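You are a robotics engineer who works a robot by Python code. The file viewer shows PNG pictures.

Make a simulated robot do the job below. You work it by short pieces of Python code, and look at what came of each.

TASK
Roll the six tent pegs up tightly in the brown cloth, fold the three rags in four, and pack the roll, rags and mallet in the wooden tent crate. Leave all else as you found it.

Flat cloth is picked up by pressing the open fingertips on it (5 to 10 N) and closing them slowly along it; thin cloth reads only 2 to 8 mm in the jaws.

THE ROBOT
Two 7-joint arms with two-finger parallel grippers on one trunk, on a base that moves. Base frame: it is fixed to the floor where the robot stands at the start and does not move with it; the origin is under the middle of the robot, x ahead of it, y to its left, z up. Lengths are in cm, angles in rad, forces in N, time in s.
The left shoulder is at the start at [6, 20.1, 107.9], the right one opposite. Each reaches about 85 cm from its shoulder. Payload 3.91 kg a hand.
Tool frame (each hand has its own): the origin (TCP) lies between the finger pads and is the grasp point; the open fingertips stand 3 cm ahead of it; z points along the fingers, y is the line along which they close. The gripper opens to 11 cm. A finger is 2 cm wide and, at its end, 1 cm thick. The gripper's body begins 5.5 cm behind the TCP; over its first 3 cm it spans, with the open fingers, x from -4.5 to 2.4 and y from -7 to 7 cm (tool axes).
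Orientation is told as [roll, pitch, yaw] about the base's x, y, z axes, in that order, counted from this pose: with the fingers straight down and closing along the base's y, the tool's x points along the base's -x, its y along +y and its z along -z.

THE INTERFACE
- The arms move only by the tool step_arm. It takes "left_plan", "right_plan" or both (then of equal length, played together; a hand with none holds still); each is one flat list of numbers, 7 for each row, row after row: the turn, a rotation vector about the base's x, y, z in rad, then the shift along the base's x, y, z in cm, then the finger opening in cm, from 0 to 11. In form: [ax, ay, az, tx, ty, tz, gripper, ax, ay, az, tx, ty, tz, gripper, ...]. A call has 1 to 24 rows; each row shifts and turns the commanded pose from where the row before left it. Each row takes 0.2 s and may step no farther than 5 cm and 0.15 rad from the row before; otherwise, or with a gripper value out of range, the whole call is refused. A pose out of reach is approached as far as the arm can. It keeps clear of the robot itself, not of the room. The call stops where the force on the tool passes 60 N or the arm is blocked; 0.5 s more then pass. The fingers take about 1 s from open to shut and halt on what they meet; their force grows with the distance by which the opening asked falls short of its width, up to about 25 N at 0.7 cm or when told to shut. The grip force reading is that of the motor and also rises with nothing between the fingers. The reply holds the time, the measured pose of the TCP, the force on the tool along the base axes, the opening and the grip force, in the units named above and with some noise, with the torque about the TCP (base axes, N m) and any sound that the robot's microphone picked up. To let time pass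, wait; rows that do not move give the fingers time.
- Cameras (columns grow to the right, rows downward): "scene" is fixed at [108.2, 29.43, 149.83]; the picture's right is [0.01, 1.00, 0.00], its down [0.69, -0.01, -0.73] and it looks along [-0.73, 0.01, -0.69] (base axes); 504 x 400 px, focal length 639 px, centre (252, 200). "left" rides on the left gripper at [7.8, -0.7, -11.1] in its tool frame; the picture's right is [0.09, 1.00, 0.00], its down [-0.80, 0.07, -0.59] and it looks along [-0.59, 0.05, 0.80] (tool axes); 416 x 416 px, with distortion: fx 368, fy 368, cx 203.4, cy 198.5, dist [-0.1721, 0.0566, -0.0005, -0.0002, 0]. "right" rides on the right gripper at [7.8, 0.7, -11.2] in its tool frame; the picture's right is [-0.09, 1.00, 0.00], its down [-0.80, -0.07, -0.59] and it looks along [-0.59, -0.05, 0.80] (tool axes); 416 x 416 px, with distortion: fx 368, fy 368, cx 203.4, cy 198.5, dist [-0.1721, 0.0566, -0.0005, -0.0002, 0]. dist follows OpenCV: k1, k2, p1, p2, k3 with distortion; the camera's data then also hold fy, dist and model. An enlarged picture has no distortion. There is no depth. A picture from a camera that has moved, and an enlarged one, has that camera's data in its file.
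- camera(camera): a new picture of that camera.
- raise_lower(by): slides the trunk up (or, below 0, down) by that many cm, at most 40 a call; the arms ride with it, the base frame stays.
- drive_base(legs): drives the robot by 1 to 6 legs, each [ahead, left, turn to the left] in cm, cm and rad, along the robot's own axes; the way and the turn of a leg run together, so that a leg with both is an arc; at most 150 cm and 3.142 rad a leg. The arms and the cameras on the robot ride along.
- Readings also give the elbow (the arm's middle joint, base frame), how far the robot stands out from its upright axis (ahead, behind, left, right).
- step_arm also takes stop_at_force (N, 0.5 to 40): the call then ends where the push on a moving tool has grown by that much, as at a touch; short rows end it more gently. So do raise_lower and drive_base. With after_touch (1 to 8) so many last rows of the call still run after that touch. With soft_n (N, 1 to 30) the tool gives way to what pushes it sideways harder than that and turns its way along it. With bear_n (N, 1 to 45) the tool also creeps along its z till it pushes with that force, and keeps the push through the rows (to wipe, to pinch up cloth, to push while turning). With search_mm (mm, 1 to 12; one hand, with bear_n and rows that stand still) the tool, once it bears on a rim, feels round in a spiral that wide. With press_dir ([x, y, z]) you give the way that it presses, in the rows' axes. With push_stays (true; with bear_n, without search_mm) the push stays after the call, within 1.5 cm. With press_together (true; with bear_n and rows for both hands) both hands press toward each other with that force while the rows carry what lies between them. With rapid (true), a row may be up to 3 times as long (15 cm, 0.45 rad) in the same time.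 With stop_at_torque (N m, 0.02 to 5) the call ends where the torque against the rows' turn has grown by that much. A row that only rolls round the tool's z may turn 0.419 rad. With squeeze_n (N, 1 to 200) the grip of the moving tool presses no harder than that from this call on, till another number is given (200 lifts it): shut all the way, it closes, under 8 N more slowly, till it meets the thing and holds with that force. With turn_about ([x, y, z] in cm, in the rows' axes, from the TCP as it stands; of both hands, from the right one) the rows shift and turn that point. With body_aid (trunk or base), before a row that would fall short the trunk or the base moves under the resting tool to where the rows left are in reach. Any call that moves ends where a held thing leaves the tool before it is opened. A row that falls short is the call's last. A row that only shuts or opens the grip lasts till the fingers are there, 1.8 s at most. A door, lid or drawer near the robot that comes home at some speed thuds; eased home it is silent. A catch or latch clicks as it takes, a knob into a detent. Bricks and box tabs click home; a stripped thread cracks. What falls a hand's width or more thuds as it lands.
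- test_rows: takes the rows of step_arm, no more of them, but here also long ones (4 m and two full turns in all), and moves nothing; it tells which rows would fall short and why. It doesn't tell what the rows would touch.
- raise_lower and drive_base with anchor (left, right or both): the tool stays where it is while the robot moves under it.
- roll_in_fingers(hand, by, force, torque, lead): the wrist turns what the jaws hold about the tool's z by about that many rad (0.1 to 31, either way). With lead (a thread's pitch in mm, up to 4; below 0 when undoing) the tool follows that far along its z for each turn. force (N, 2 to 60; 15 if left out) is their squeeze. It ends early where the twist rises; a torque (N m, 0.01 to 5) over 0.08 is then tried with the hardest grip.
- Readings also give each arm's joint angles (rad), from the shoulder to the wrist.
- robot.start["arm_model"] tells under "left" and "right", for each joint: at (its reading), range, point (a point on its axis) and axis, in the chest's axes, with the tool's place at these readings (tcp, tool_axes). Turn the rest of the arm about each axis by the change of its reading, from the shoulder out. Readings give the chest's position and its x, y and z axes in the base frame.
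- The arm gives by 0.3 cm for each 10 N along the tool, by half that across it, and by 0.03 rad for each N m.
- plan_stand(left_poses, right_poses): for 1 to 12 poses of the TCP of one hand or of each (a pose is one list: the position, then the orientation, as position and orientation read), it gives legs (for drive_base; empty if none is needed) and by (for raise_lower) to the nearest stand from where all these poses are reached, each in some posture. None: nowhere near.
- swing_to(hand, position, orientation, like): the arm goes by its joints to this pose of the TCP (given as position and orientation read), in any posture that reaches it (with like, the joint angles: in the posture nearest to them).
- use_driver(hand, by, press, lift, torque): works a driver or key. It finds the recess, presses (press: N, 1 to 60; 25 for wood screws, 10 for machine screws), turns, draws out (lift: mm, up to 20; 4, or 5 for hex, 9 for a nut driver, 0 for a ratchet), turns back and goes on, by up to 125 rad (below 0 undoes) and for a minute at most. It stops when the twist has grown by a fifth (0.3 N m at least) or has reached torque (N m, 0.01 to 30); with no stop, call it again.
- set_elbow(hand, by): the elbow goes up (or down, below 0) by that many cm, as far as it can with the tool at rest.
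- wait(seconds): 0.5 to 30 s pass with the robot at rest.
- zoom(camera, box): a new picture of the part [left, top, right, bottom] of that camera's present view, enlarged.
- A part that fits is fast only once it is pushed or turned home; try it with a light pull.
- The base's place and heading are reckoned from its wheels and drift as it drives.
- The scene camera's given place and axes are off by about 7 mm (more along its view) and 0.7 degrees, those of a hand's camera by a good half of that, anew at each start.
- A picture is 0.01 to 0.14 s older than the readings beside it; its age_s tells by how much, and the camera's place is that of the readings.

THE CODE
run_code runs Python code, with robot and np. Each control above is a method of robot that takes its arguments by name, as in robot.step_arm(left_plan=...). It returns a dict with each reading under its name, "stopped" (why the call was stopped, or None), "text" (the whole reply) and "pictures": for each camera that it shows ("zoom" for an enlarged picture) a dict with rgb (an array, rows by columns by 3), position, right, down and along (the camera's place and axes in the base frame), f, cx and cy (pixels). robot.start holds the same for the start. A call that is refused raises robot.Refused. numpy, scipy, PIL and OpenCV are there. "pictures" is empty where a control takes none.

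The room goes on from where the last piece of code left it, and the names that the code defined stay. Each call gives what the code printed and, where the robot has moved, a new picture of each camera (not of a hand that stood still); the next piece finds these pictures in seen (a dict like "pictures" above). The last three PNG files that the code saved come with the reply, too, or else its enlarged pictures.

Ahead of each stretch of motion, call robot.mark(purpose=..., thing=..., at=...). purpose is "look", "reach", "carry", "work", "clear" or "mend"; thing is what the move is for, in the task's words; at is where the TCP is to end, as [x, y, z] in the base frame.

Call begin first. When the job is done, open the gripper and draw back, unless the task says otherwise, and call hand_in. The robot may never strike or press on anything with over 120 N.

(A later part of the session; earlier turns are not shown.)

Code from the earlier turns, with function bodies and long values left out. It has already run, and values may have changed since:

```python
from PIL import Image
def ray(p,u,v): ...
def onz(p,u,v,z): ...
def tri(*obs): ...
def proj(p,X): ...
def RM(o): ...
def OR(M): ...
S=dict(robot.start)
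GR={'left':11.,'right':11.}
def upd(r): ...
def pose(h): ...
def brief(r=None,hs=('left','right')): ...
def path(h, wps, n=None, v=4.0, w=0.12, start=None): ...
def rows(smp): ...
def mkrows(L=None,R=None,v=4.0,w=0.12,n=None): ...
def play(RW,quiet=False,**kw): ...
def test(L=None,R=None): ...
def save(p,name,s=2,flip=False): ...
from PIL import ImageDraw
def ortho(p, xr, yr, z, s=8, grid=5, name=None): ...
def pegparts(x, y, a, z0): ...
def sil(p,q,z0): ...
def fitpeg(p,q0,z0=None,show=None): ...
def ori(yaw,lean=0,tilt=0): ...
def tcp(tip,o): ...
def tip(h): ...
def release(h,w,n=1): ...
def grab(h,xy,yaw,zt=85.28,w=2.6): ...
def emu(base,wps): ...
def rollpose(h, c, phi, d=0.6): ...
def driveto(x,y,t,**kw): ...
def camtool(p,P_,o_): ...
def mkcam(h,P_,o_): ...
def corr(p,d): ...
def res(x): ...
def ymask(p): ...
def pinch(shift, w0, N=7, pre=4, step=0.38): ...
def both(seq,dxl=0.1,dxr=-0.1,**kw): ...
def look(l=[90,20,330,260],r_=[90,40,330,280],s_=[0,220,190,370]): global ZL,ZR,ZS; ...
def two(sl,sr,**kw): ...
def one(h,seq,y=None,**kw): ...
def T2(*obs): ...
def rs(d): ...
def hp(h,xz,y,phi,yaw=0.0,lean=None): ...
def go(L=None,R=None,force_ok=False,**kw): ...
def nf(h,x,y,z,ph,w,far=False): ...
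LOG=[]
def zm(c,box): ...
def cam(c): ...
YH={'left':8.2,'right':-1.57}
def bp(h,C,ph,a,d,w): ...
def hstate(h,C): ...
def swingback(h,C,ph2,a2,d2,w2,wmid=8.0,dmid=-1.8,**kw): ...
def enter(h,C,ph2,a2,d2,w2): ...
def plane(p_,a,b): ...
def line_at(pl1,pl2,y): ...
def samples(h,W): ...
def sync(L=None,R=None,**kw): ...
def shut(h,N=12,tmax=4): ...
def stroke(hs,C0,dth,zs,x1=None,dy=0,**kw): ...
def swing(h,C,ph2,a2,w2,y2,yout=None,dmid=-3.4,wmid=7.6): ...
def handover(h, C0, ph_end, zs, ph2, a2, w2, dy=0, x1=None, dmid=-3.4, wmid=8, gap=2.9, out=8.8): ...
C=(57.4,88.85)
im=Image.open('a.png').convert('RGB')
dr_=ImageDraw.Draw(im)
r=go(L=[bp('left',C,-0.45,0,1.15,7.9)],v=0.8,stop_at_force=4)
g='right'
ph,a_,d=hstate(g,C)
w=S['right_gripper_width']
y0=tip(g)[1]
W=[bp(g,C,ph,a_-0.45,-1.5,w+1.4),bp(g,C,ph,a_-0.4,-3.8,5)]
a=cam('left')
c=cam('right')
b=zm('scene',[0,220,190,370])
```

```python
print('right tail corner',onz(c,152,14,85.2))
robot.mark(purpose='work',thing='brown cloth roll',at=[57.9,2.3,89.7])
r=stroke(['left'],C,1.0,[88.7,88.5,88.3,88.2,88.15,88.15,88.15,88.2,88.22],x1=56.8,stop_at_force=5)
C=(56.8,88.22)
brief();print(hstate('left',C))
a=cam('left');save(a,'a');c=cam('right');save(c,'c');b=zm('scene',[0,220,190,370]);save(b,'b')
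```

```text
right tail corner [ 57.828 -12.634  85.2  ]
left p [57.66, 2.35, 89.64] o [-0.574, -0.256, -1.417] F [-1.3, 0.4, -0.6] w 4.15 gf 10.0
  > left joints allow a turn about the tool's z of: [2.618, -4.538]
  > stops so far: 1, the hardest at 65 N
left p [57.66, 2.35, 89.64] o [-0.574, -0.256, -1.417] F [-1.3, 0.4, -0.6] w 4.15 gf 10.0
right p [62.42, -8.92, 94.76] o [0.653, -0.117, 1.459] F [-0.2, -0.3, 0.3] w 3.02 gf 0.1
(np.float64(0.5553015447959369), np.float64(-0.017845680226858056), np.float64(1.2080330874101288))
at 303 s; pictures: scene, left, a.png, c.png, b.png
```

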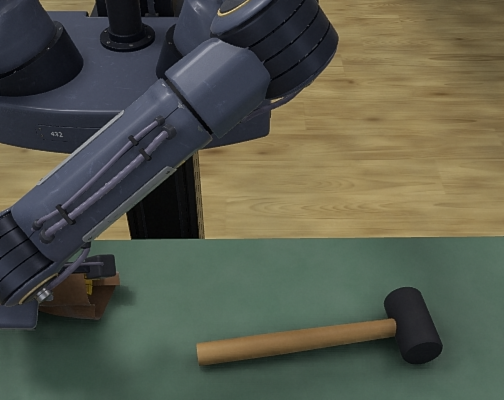

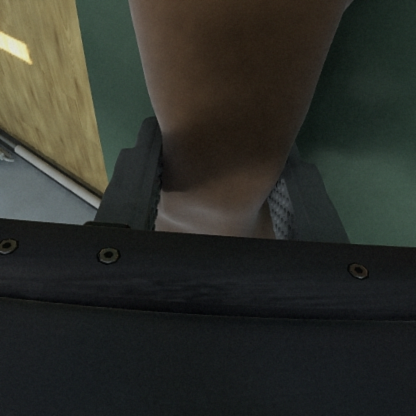

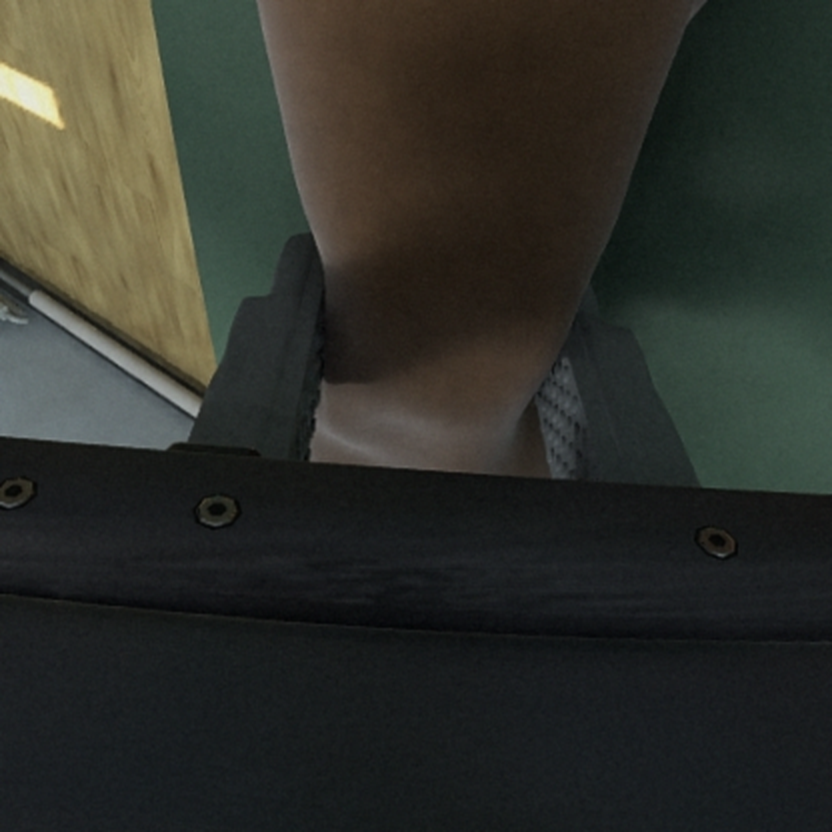

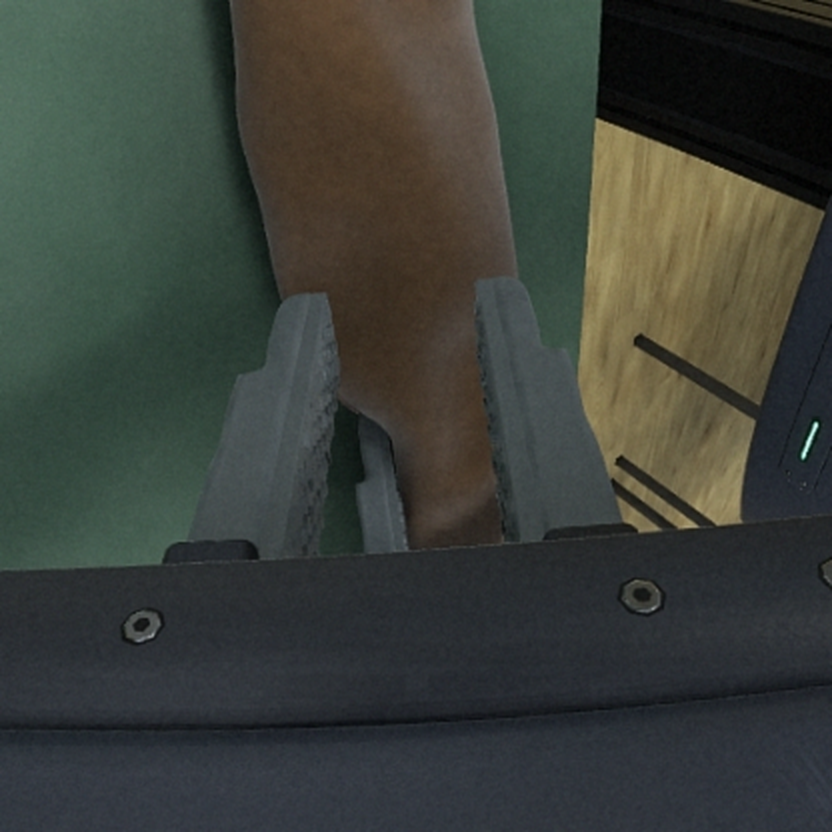

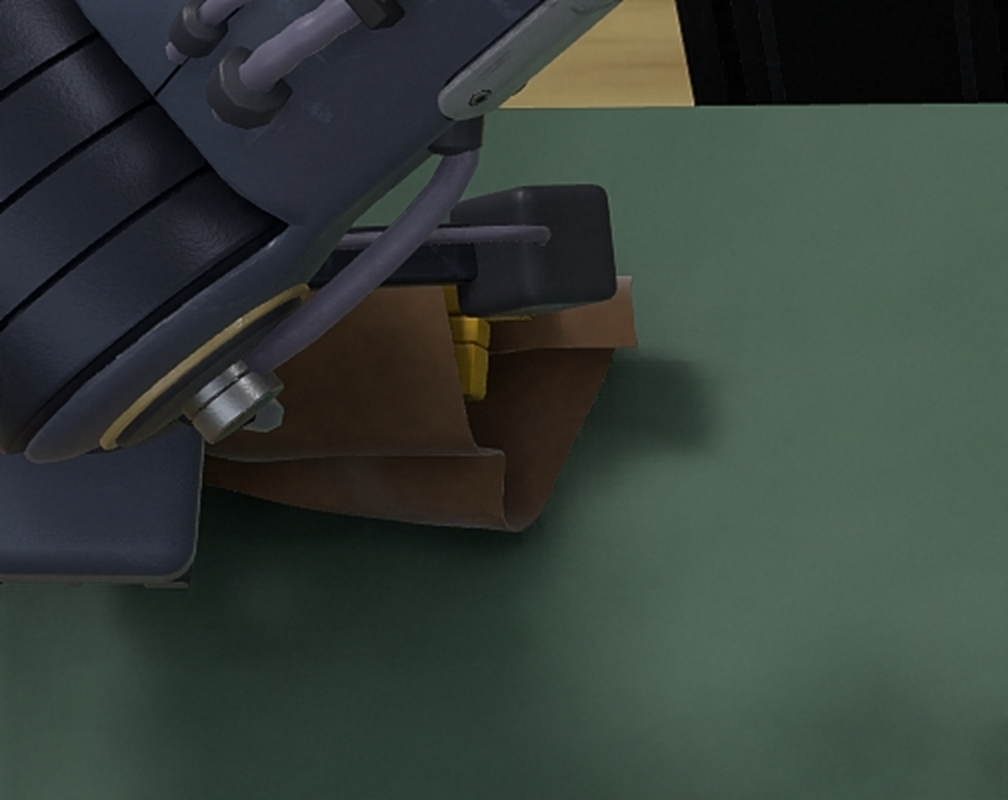

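```python
brief();print(S['time'],C,hstate('left',C),GR)
b=zm('scene',[20,240,160,350]);save(b,'b')
c=zm('right',[80,0,300,220]);save(c,'c')
for n_,uv,z in [('far',(238,60),86.5),('near',(485,60),87.5),('far',(280,280),86.5),('near',(515,270),87.5)]:
    print(n_,onz(LOG[-4][2] if LOG[-4][0]=='right' else cam('right'),uv[0]/2,uv[1]/2,z))
```

```text
left p [57.66, 2.35, 89.64] o [-0.574, -0.256, -1.417] F [-1.3, 0.4, -0.6] w 4.15 gf 10.0
right p [62.42, -8.92, 94.76] o [0.653, -0.117, 1.459] F [-0.2, -0.3, 0.3] w 3.02 gf 0.1
302.6 (56.8, 88.22) (np.float64(0.5553015447959369), np.float64(-0.017845680226858056), np.float64(1.2080330874101288)) {'left': 0.0, 'right': 3.0}
far [ 60.411 -12.86   86.5  ]
near [ 53.628 -10.893  87.5  ]
far [60.834 -6.59  86.5  ]
near [52.603 -3.039 87.5  ]
at 303 s; pictures: b.png, c.png
```

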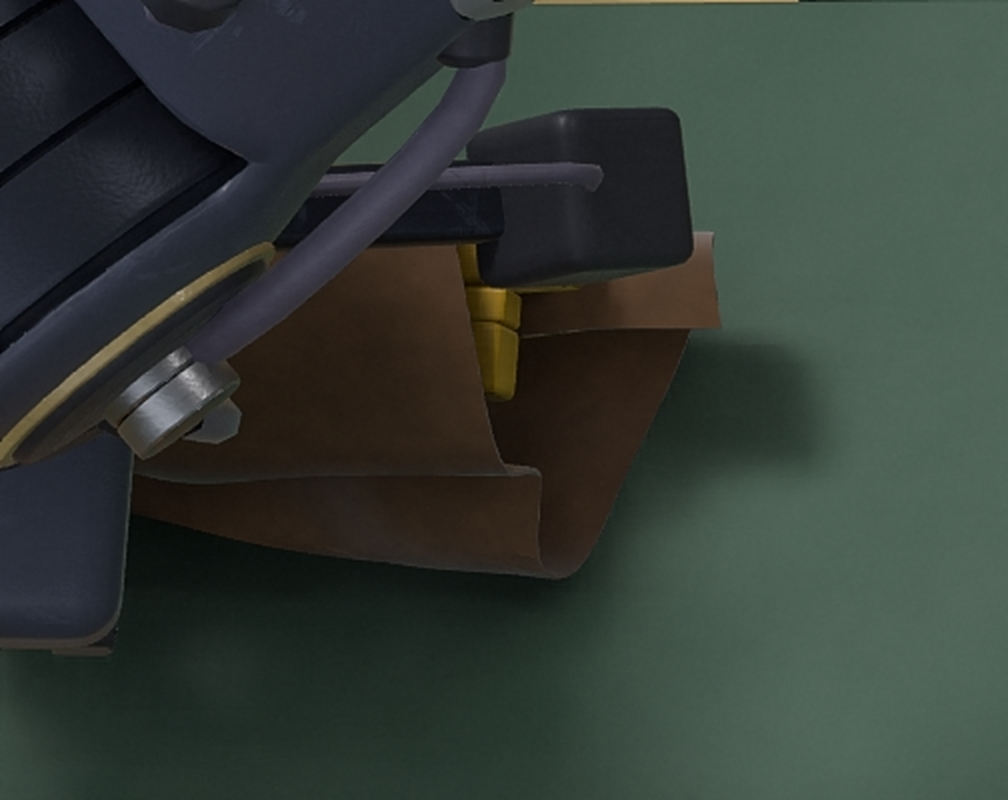

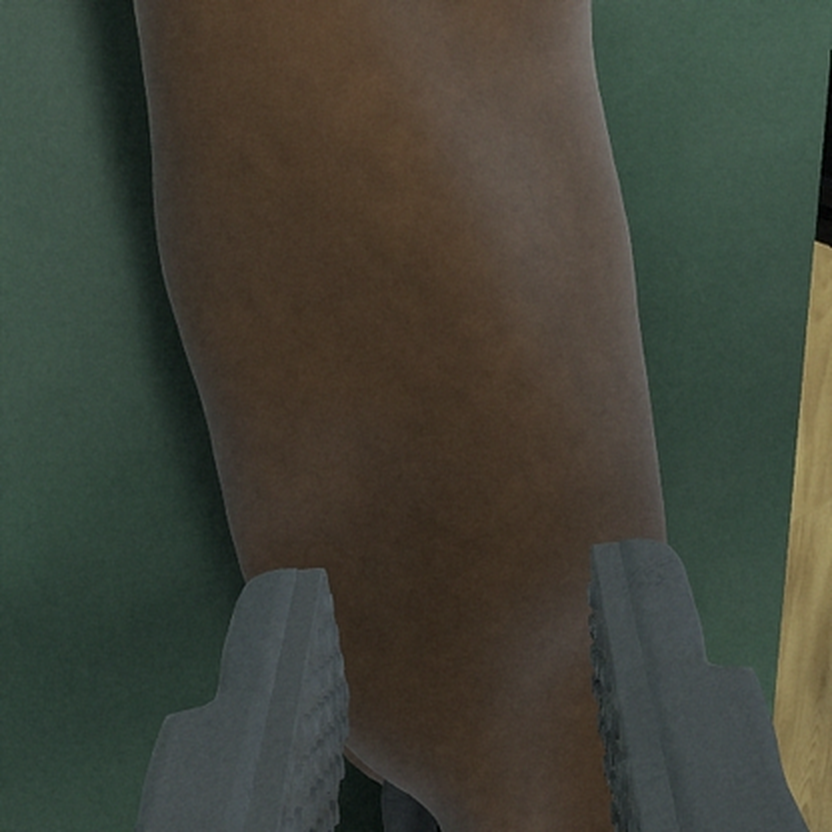

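```python
robot.mark(purpose='clear',thing='brown cloth roll',at=[61,6,97])
g='left'
ph,a_,d=hstate(g,C);w=S['left_gripper_width'];y0=tip(g)[1];YH[g]=y0
go(L=[bp(g,C,ph,a_-0.35,d+0.1,w+0.9)],n=2,quiet=True,squeeze_n=200)
W=[bp(g,C,ph,a_+0.1,d-0.9,w+1.9),bp(g,C,ph,a_+0.5,-1.2,w+2.6),bp(g,C,ph-0.05,a_+0.6,-3.5,w+2.8)]
YH[g]=3;W.append(bp(g,C,ph-0.2,0.3,-6,w+2.8))
go(L=W,v=1.6)
a=cam('left');save(a,'a');c=cam('right');save(c,'c');b=zm('scene',[0,220,190,370]);save(b,'b')
```

```text
left p [60.07, 3.89, 96.44] o [-0.372, -0.284, -1.47] F [-1.1, 0.2, -0.5] w 6.93 gf 0.1
  > left joints allow a turn about the tool's z of: [2.618, -4.712]
  > stops so far: 1, the hardest at 65 N
at 305 s; pictures: scene, left, a.png, c.png, b.png
```

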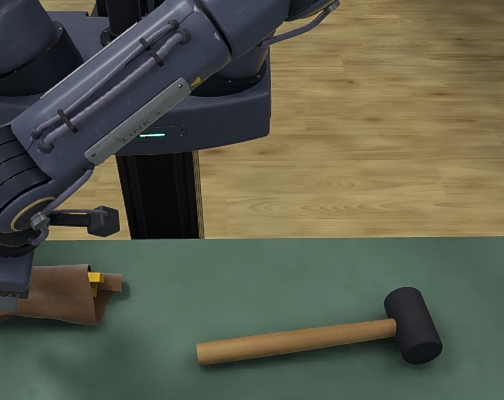

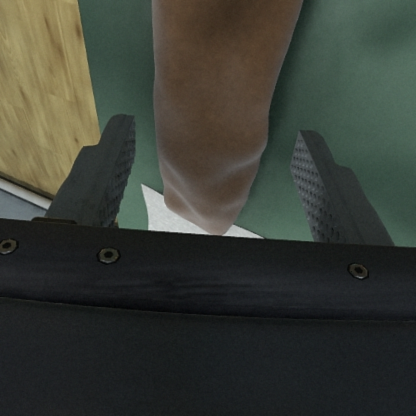

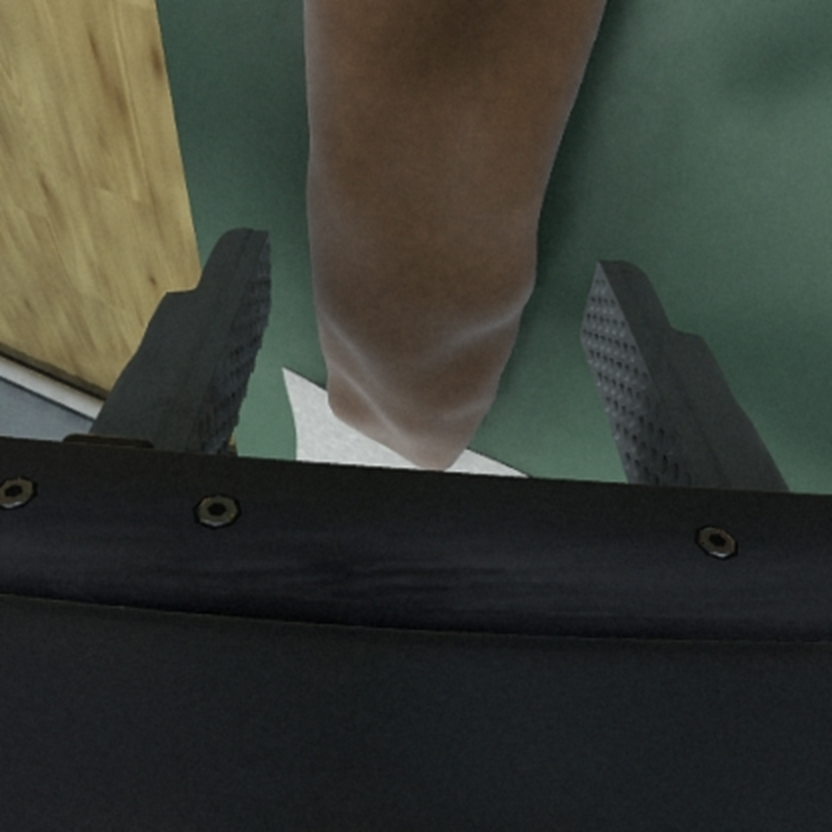

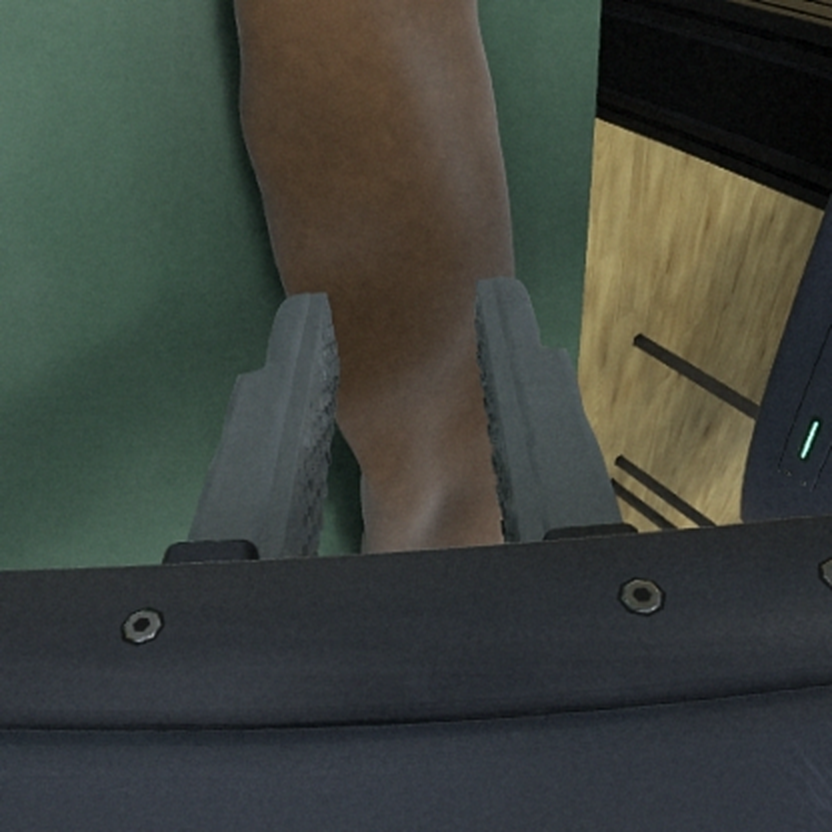

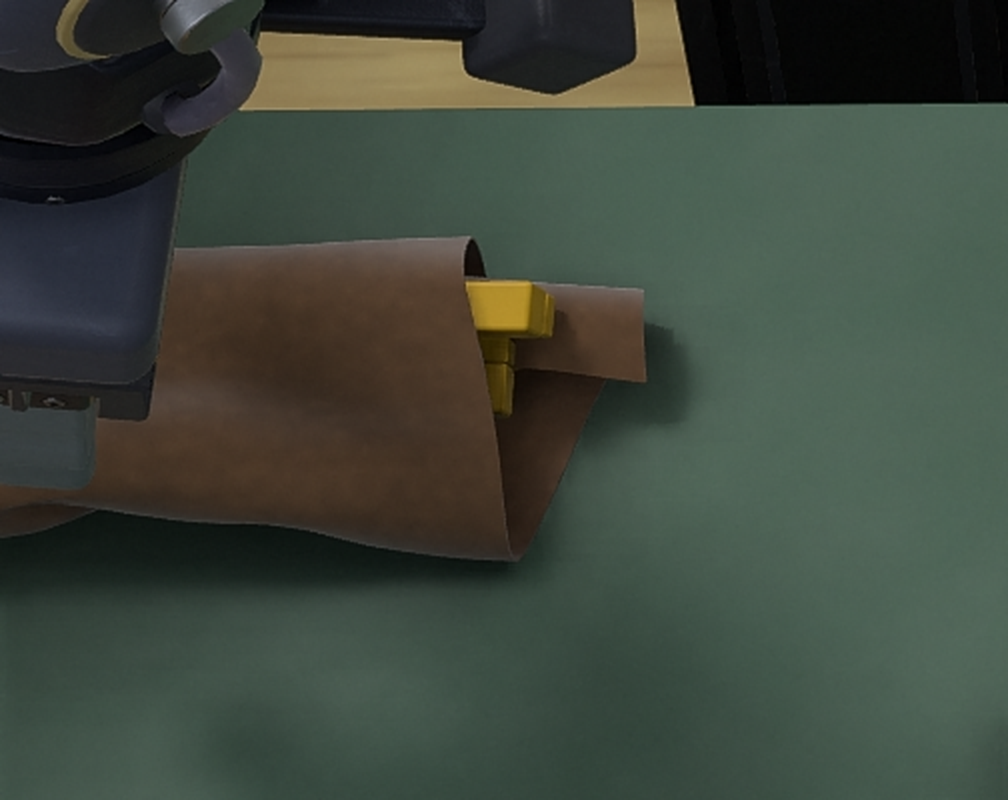

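```python
print([l for l in S['text'].split('\n') if l.startswith(('stands','robot x','chest','trunk'))])
robot.mark(purpose='reach',thing='white rag',at=[54,-19,106])
bx,by,bt=S['robot x, y, heading']
W=emu((13,-29,0),[([54,-18.5,106],[0,0,0],4.2),([54,-39.5,106],[0,0,0],4.2)])
print(W)
WL=[([59,12,101],[-0.2,-0.15,-0.8],5.5),W[0]];WR=[([60,-6,100],[0.3,-0.05,0.8],3.6),W[1]]
r=test(WL,WR)
if 'every row is in reach' in r['text']:
    go(L=WL,R=WR,v=3.5,w=0.14)
    a=cam('left');save(a,'a');c=cam('right');save(c,'c');b=zm('scene',[0,220,190,370]);save(b,'b')
```

```text
['trunk travel left (down, up): [-58.9, 0.1]', 'robot x, y, heading: [15.29, 10.93, -0.022]', 'stands out: [65.0, 29.0, 32.0, 36.0]', 'chest position: [15.56, 10.8, 114.52]', 'chest axes: [[0.9998, -0.0217, -0.0028], [0.0217, 0.9998, 0.0004], [0.0028, -0.0005, 1.0]]']
[(array([ 56.511,  20.526, 106.   ]), array([ 0.   ,  0.   , -0.022]), 4.2), (array([ 56.049,  -0.469, 106.   ]), array([ 0.   ,  0.   , -0.022]), 4.2)]
every row is in reach
left p [56.57, 20.53, 106.03] o [-0.004, 0.004, -0.021] F [0.3, 0.2, 0.1] w 4.12 gf 0.1
right p [56.06, -0.43, 106.05] o [-0.002, 0.0, -0.019] F [-0.4, -0.1, 0.0] w 4.12 gf 0.0
  > left joints allow a turn about the tool's z of: [4.189, -3.665]
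  > right joints allow a turn about the tool's z of: [3.665, -3.84]
  > stops so far: 1, the hardest at 65 N
at 309 s; pictures: scene, right, left, a.png, c.png, b.png
```

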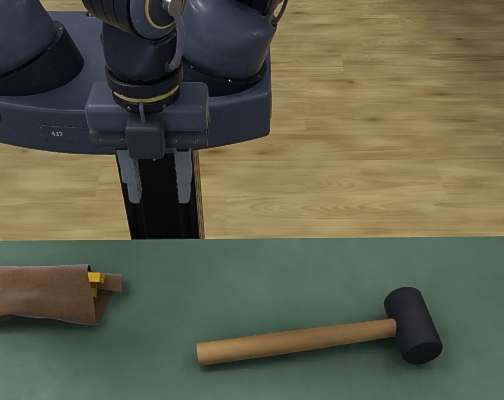

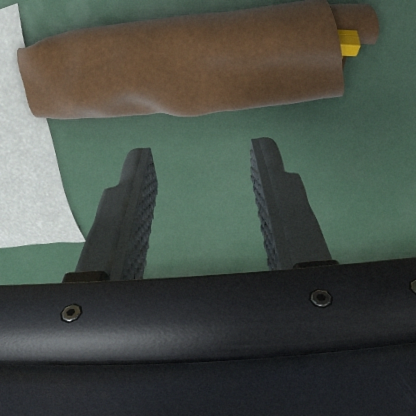

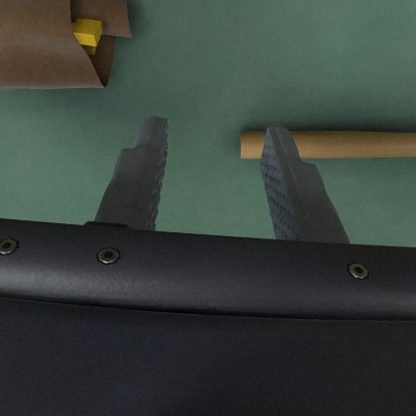

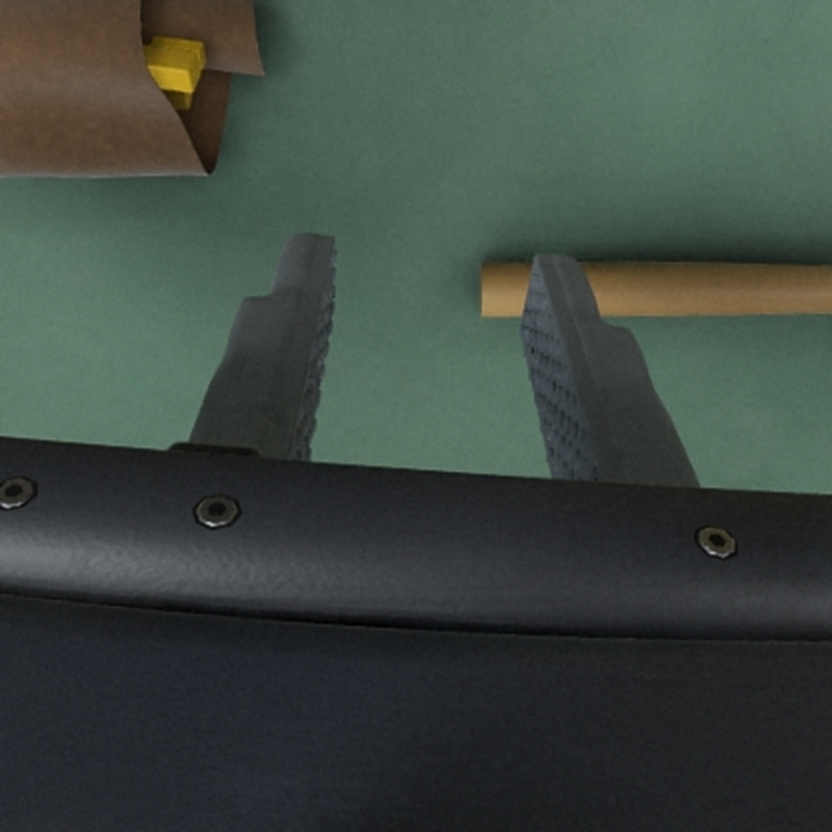

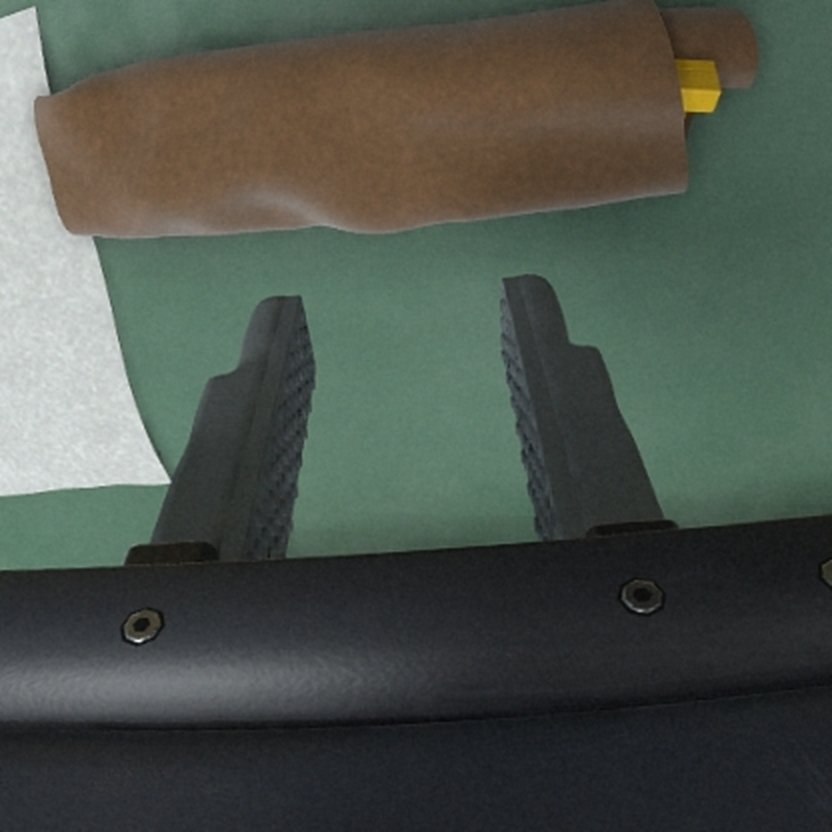

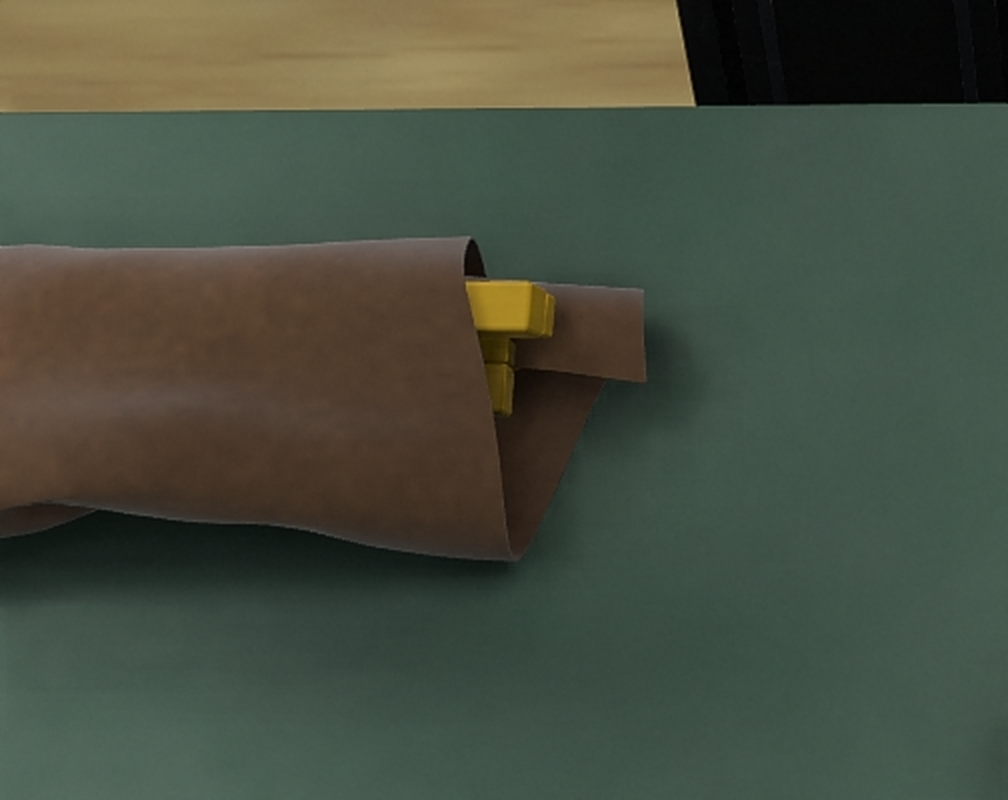

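```python
o1=ortho(c,(48,80),(-22,20),87.3,20,name='c');o2=ortho(c,(48,80),(-22,20),85.1,20,name='b');o3=ortho(a,(48,80),(-2,40),87.3,20,name='a')
RollPic=c
```

```text
at 309 s; pictures: c.png, b.png, a.png
```

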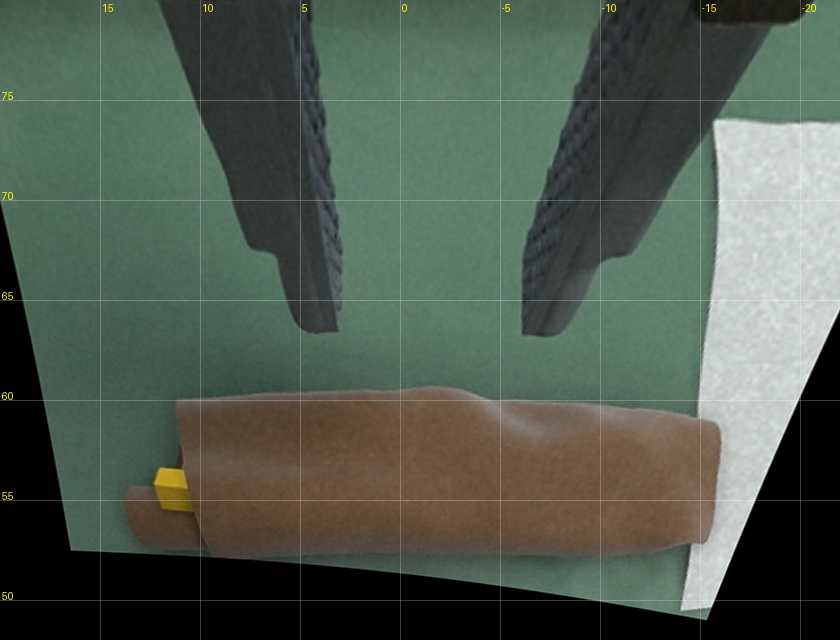

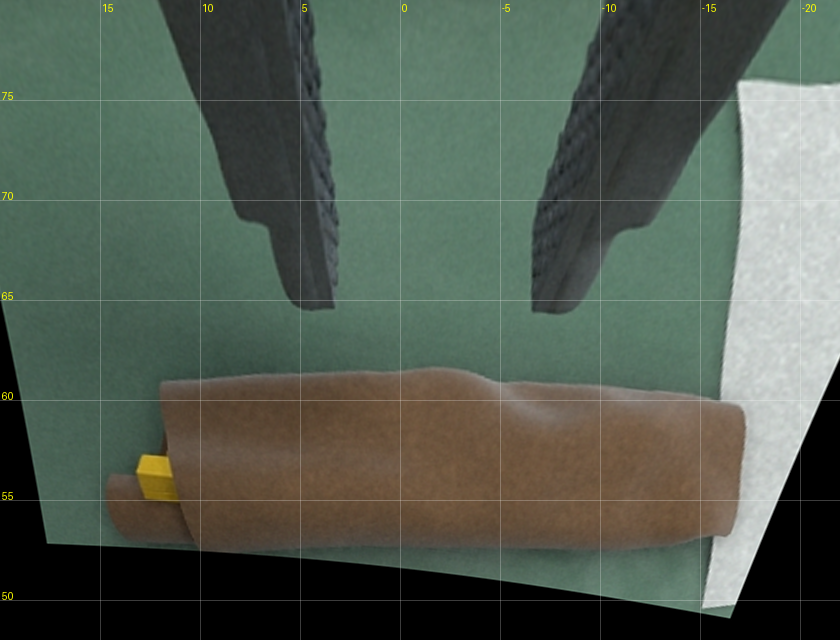

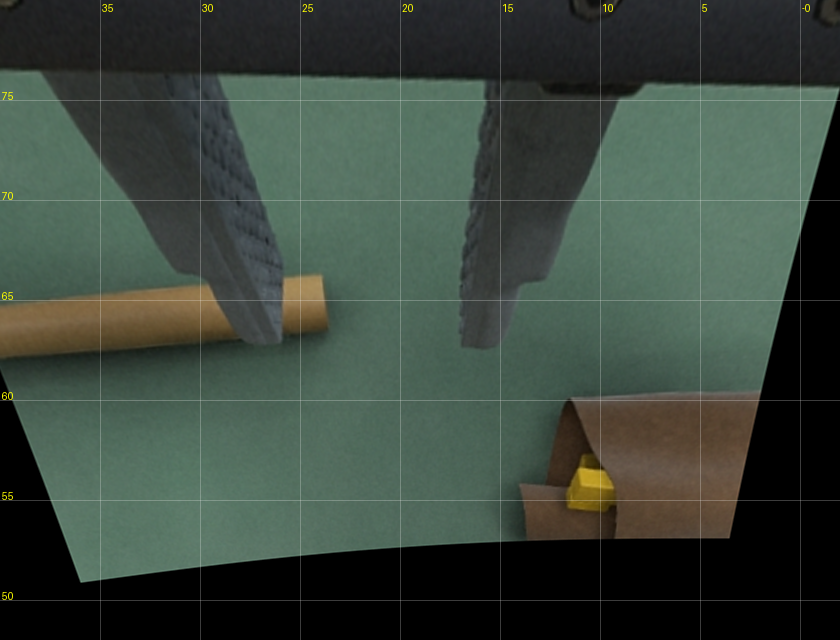

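```python
print([(i,c_,round(t_,1)) for i,(c_,t_,p_) in enumerate(LOG)][:60])
ims=[]
for i,(c_,t_,p_) in enumerate(LOG[:30]):
    im=Image.fromarray(p_['rgb']).resize((200,200));ImageDraw.Draw(im).text((2,2),'%d %s %.0f'%(i,c_,t_),fill=(255,255,0));ims.append(im)
sheet=Image.new('RGB',(1200,1000))
for i,im in enumerate(ims): sheet.paste(im,((i%6)*200,(i//6)*200))
sheet.save('a.png')
```

```text
[(0, 'right', 149.2), (1, 'right', 153.1), (2, 'right', 155.2), (3, 'scene', 155.2), (4, 'right', 158.0), (5, 'scene', 158.0), (6, 'left', 162.1), (7, 'right', 162.1), (8, 'scene', 162.1), (9, 'left', 164.0), (10, 'right', 164.0), (11, 'scene', 164.0), (12, 'left', 167.1), (13, 'right', 167.1), (14, 'scene', 167.1), (15, 'left', 172.3), (16, 'right', 172.3), (17, 'scene', 172.3), (18, 'scene', 172.3), (19, 'left', 172.3), (20, 'left', 180.2), (21, 'right', 180.2), (22, 'scene', 180.2), (23, 'left', 186.9), (24, 'right', 186.9), (25, 'scene', 186.9), (26, 'left', 193.3), (27, 'right', 193.3), (28, 'scene', 193.3), (29, 'scene', 198.2), (30, 'left', 201.0), (31, 'right', 201.0), (32, 'scene', 201.0), (33, 'left', 203.8), (34, 'scene', 203.8), (35, 'left', 215.1), (36, 'right', 215.1), (37, 'scene', 215.1), (38, 'left', 220.6), (39, 'right', 220.6), (40, 'scene', 220.6), (41, 'left', 228.6), (42, 'right', 228.6), (43, 'scene', 228.6), (44, 'right', 228.6), (45, 'right', 228.6), (46, 'left', 233.8), (47, 'right', 233.8), (48, 'scene', 233.8), (49, 'left', 242.4), (50, 'right', 242.4), (51, 'scene', 242.4), (52, 'left', 246.6), (53, 'right', 246.6), (54, 'scene', 246.6), (55, 'scene', 249.7), (56, 'right', 249.7), (57, 'left', 252.6), (58, 'right', 252.6), (59, 'scene', 252.6)]
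at 309 s; pictures: a.png
```

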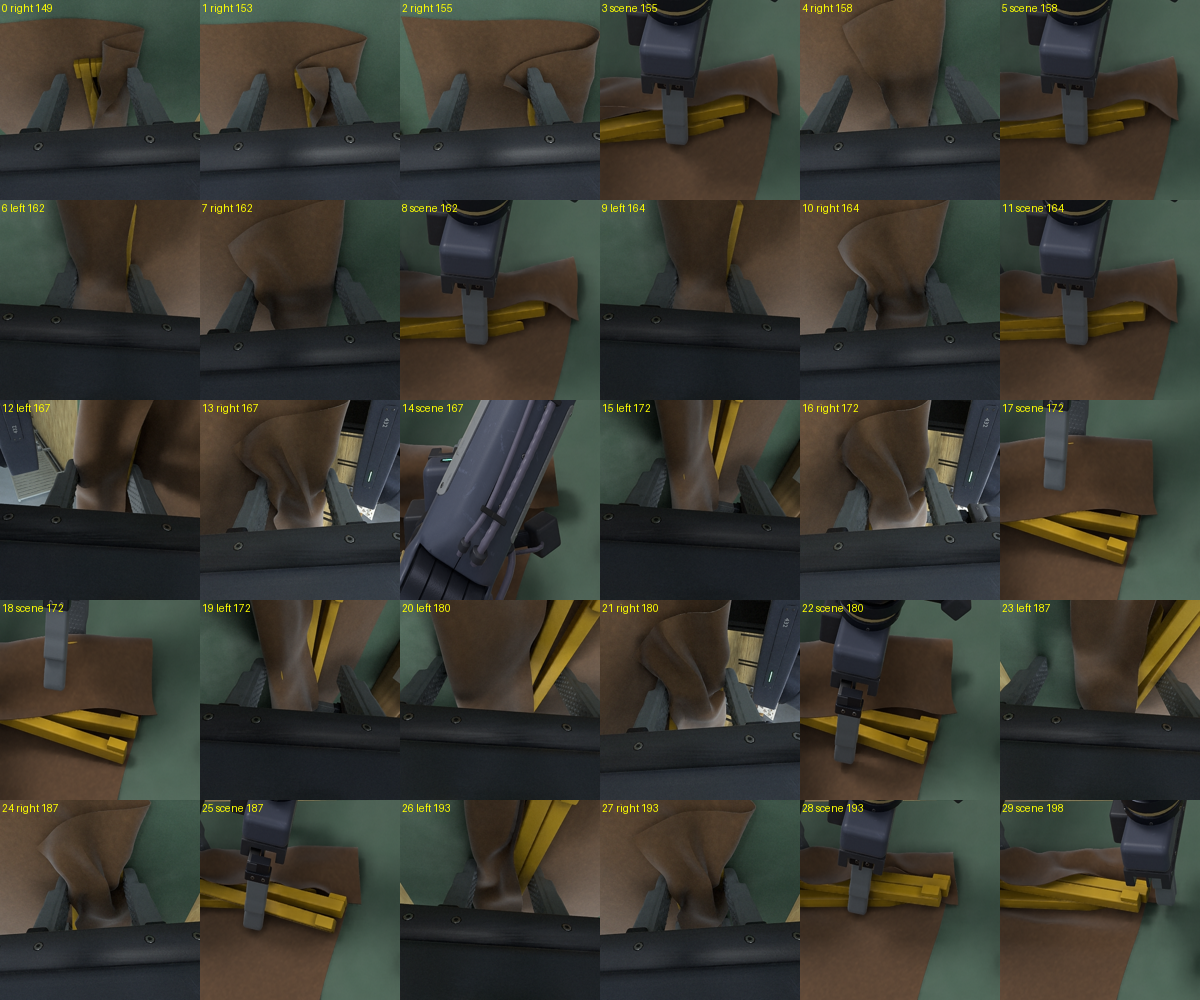

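```python
pics={k:v for k,v in globals().items() if isinstance(v,dict) and 'rgb' in v}
for k,v in robot.start['pictures'].items(): pics['start_'+k]=v
print({k:np.round(v['position'],0).tolist() for k,v in pics.items()})
sheet=Image.new('RGB',(1400,200*((len(pics)+6)//7)))
for i,(k,p_) in enumerate(pics.items()):
    im=Image.fromarray(p_['rgb']).resize((200,200));ImageDraw.Draw(im).text((2,2),k,fill=(255,255,0));sheet.paste(im,((i%7)*200,(i//7)*200))
sheet.save('a.png')
ims=[]
sheet=Image.new('RGB',(1400,1200))
for i,(c_,t_,p_) in enumerate(LOG[30:72]):
    im=Image.fromarray(p_['rgb']).resize((200,200));ImageDraw.Draw(im).text((2,2),'%d %s %.0f'%(i+30,c_,t_),fill=(255,255,0));sheet.paste(im,((i%7)*200,(i//7)*200))
sheet.save('b.png')
```

```text
{'c': [48.0, 0.0, 117.0], 'p': [51.0, -15.0, 106.0], 'sc': [108.0, 29.0, 150.0], 'z1': [108.0, 29.0, 150.0], 'z2': [26.0, -11.0, 142.0], 'z3': [108.0, 29.0, 150.0], 'c0': [108.0, 29.0, 150.0], 'c1': [108.0, 29.0, 150.0], 'c1s': [108.0, 29.0, 143.0], 'a': [49.0, 20.0, 117.0], 'b': [108.0, 30.0, 151.0], 'z4': [26.0, 38.0, 148.0], 'pa': [108.0, 30.0, 151.0], 'pb': [70.0, -13.0, 99.0], 'pg': [109.0, -54.0, 101.0], 'pl': [51.0, 30.0, 108.0], 'zl': [53.0, 45.0, 110.0], 'zr': [51.0, -31.0, 115.0], 'zz': [51.0, -31.0, 115.0], 'h6': [109.0, -55.0, 111.0], 'h5': [99.0, -68.0, 108.0], 'h3': [80.0, -30.0, 110.0], 'ZL': [66.0, 15.0, 94.0], 'ZR': [53.0, -9.0, 98.0], 'ZS': [108.0, 30.0, 151.0], 'zref': [108.0, 29.0, 150.0], 'Z0': [66.0, -16.0, 101.0], 'za': [47.0, -8.0, 101.0], 'Rr': [47.0, -8.0, 101.0], 'RollPic': [48.0, 0.0, 117.0], 'p_': [108.0, 30.0, 151.0], 'start_scene': [108.0, 29.0, 150.0], 'start_right': [30.0, 6.0, 121.0], 'start_left': [29.0, 44.0, 119.0]}
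at 309 s; pictures: a.png, b.png
```

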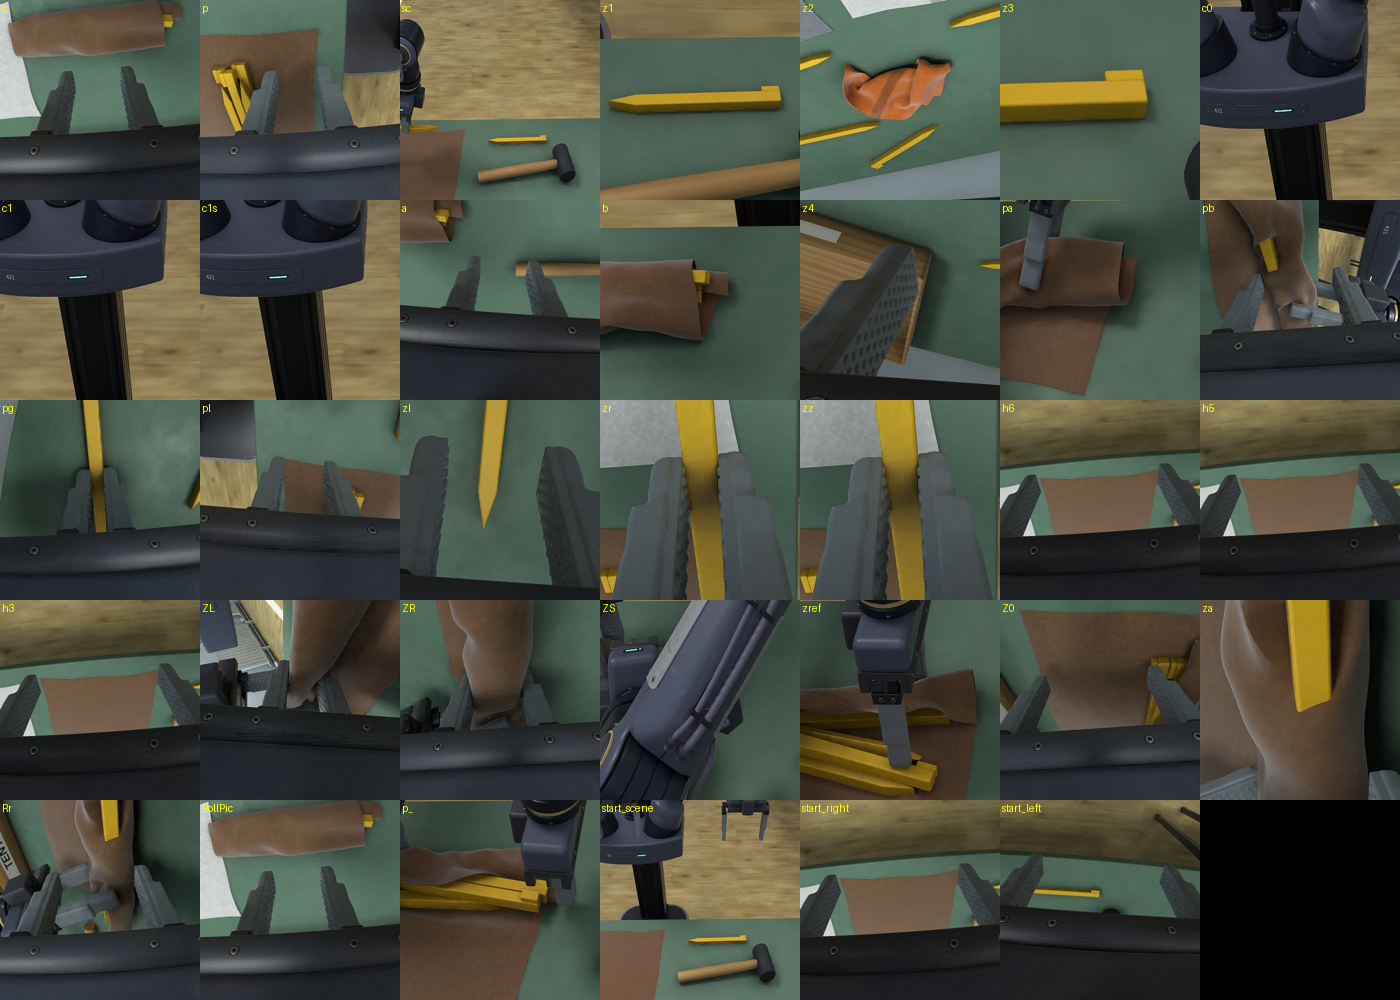

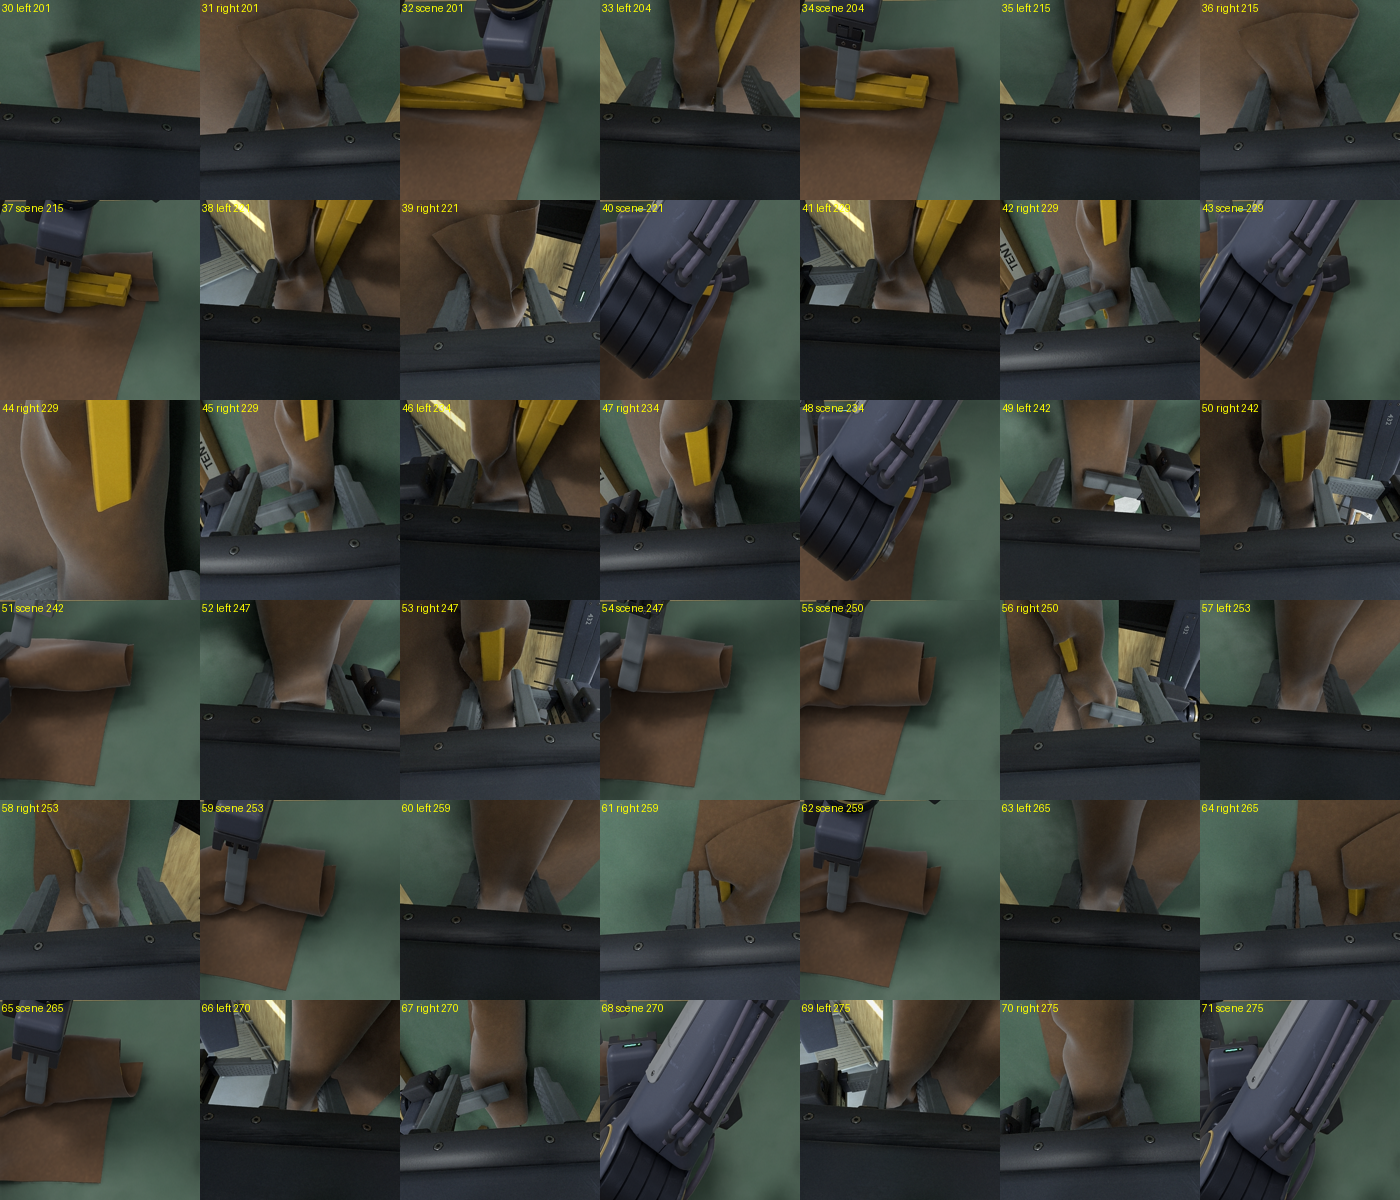

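```python
ortho(pics['start_scene'],(42,75),(-5,55),85.3,14,name='a');ortho(pics['Z0'],(45,90),(-22,20),85.15,14,name='b');ortho(pics['p'],(42,80),(-22,20),85.15,14,name='c')
```

```text
at 309 s; pictures: a.png, b.png, c.png
```

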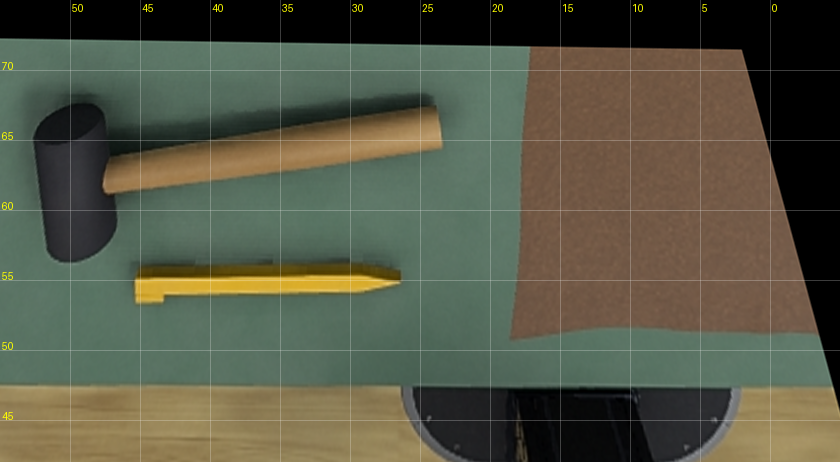

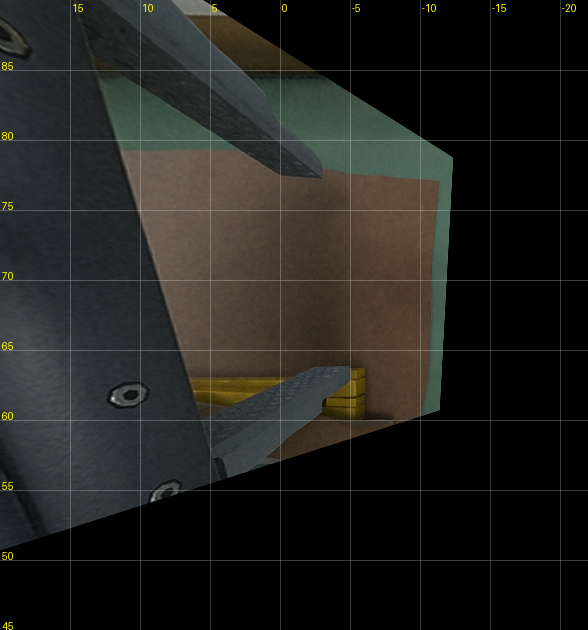

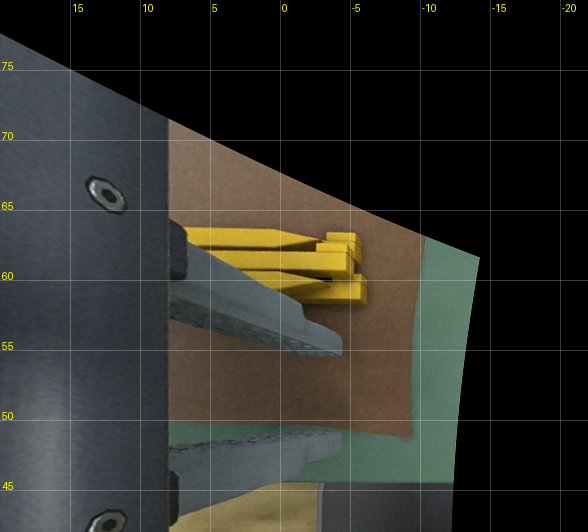

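```python
ZL=zm('left',[20,0,150,130]);ZR=zm('right',[290,0,410,120]);ZS=zm('scene',[50,245,140,335])
save(ZL,'a');save(ZR,'c');save(ZS,'b');print(ZL['rgb'].shape,ZR['rgb'].shape,ZS['rgb'].shape)
```

```text
(416, 416, 3) (416, 416, 3) (400, 504, 3)
at 309 s; pictures: a.png, c.png, b.png
```

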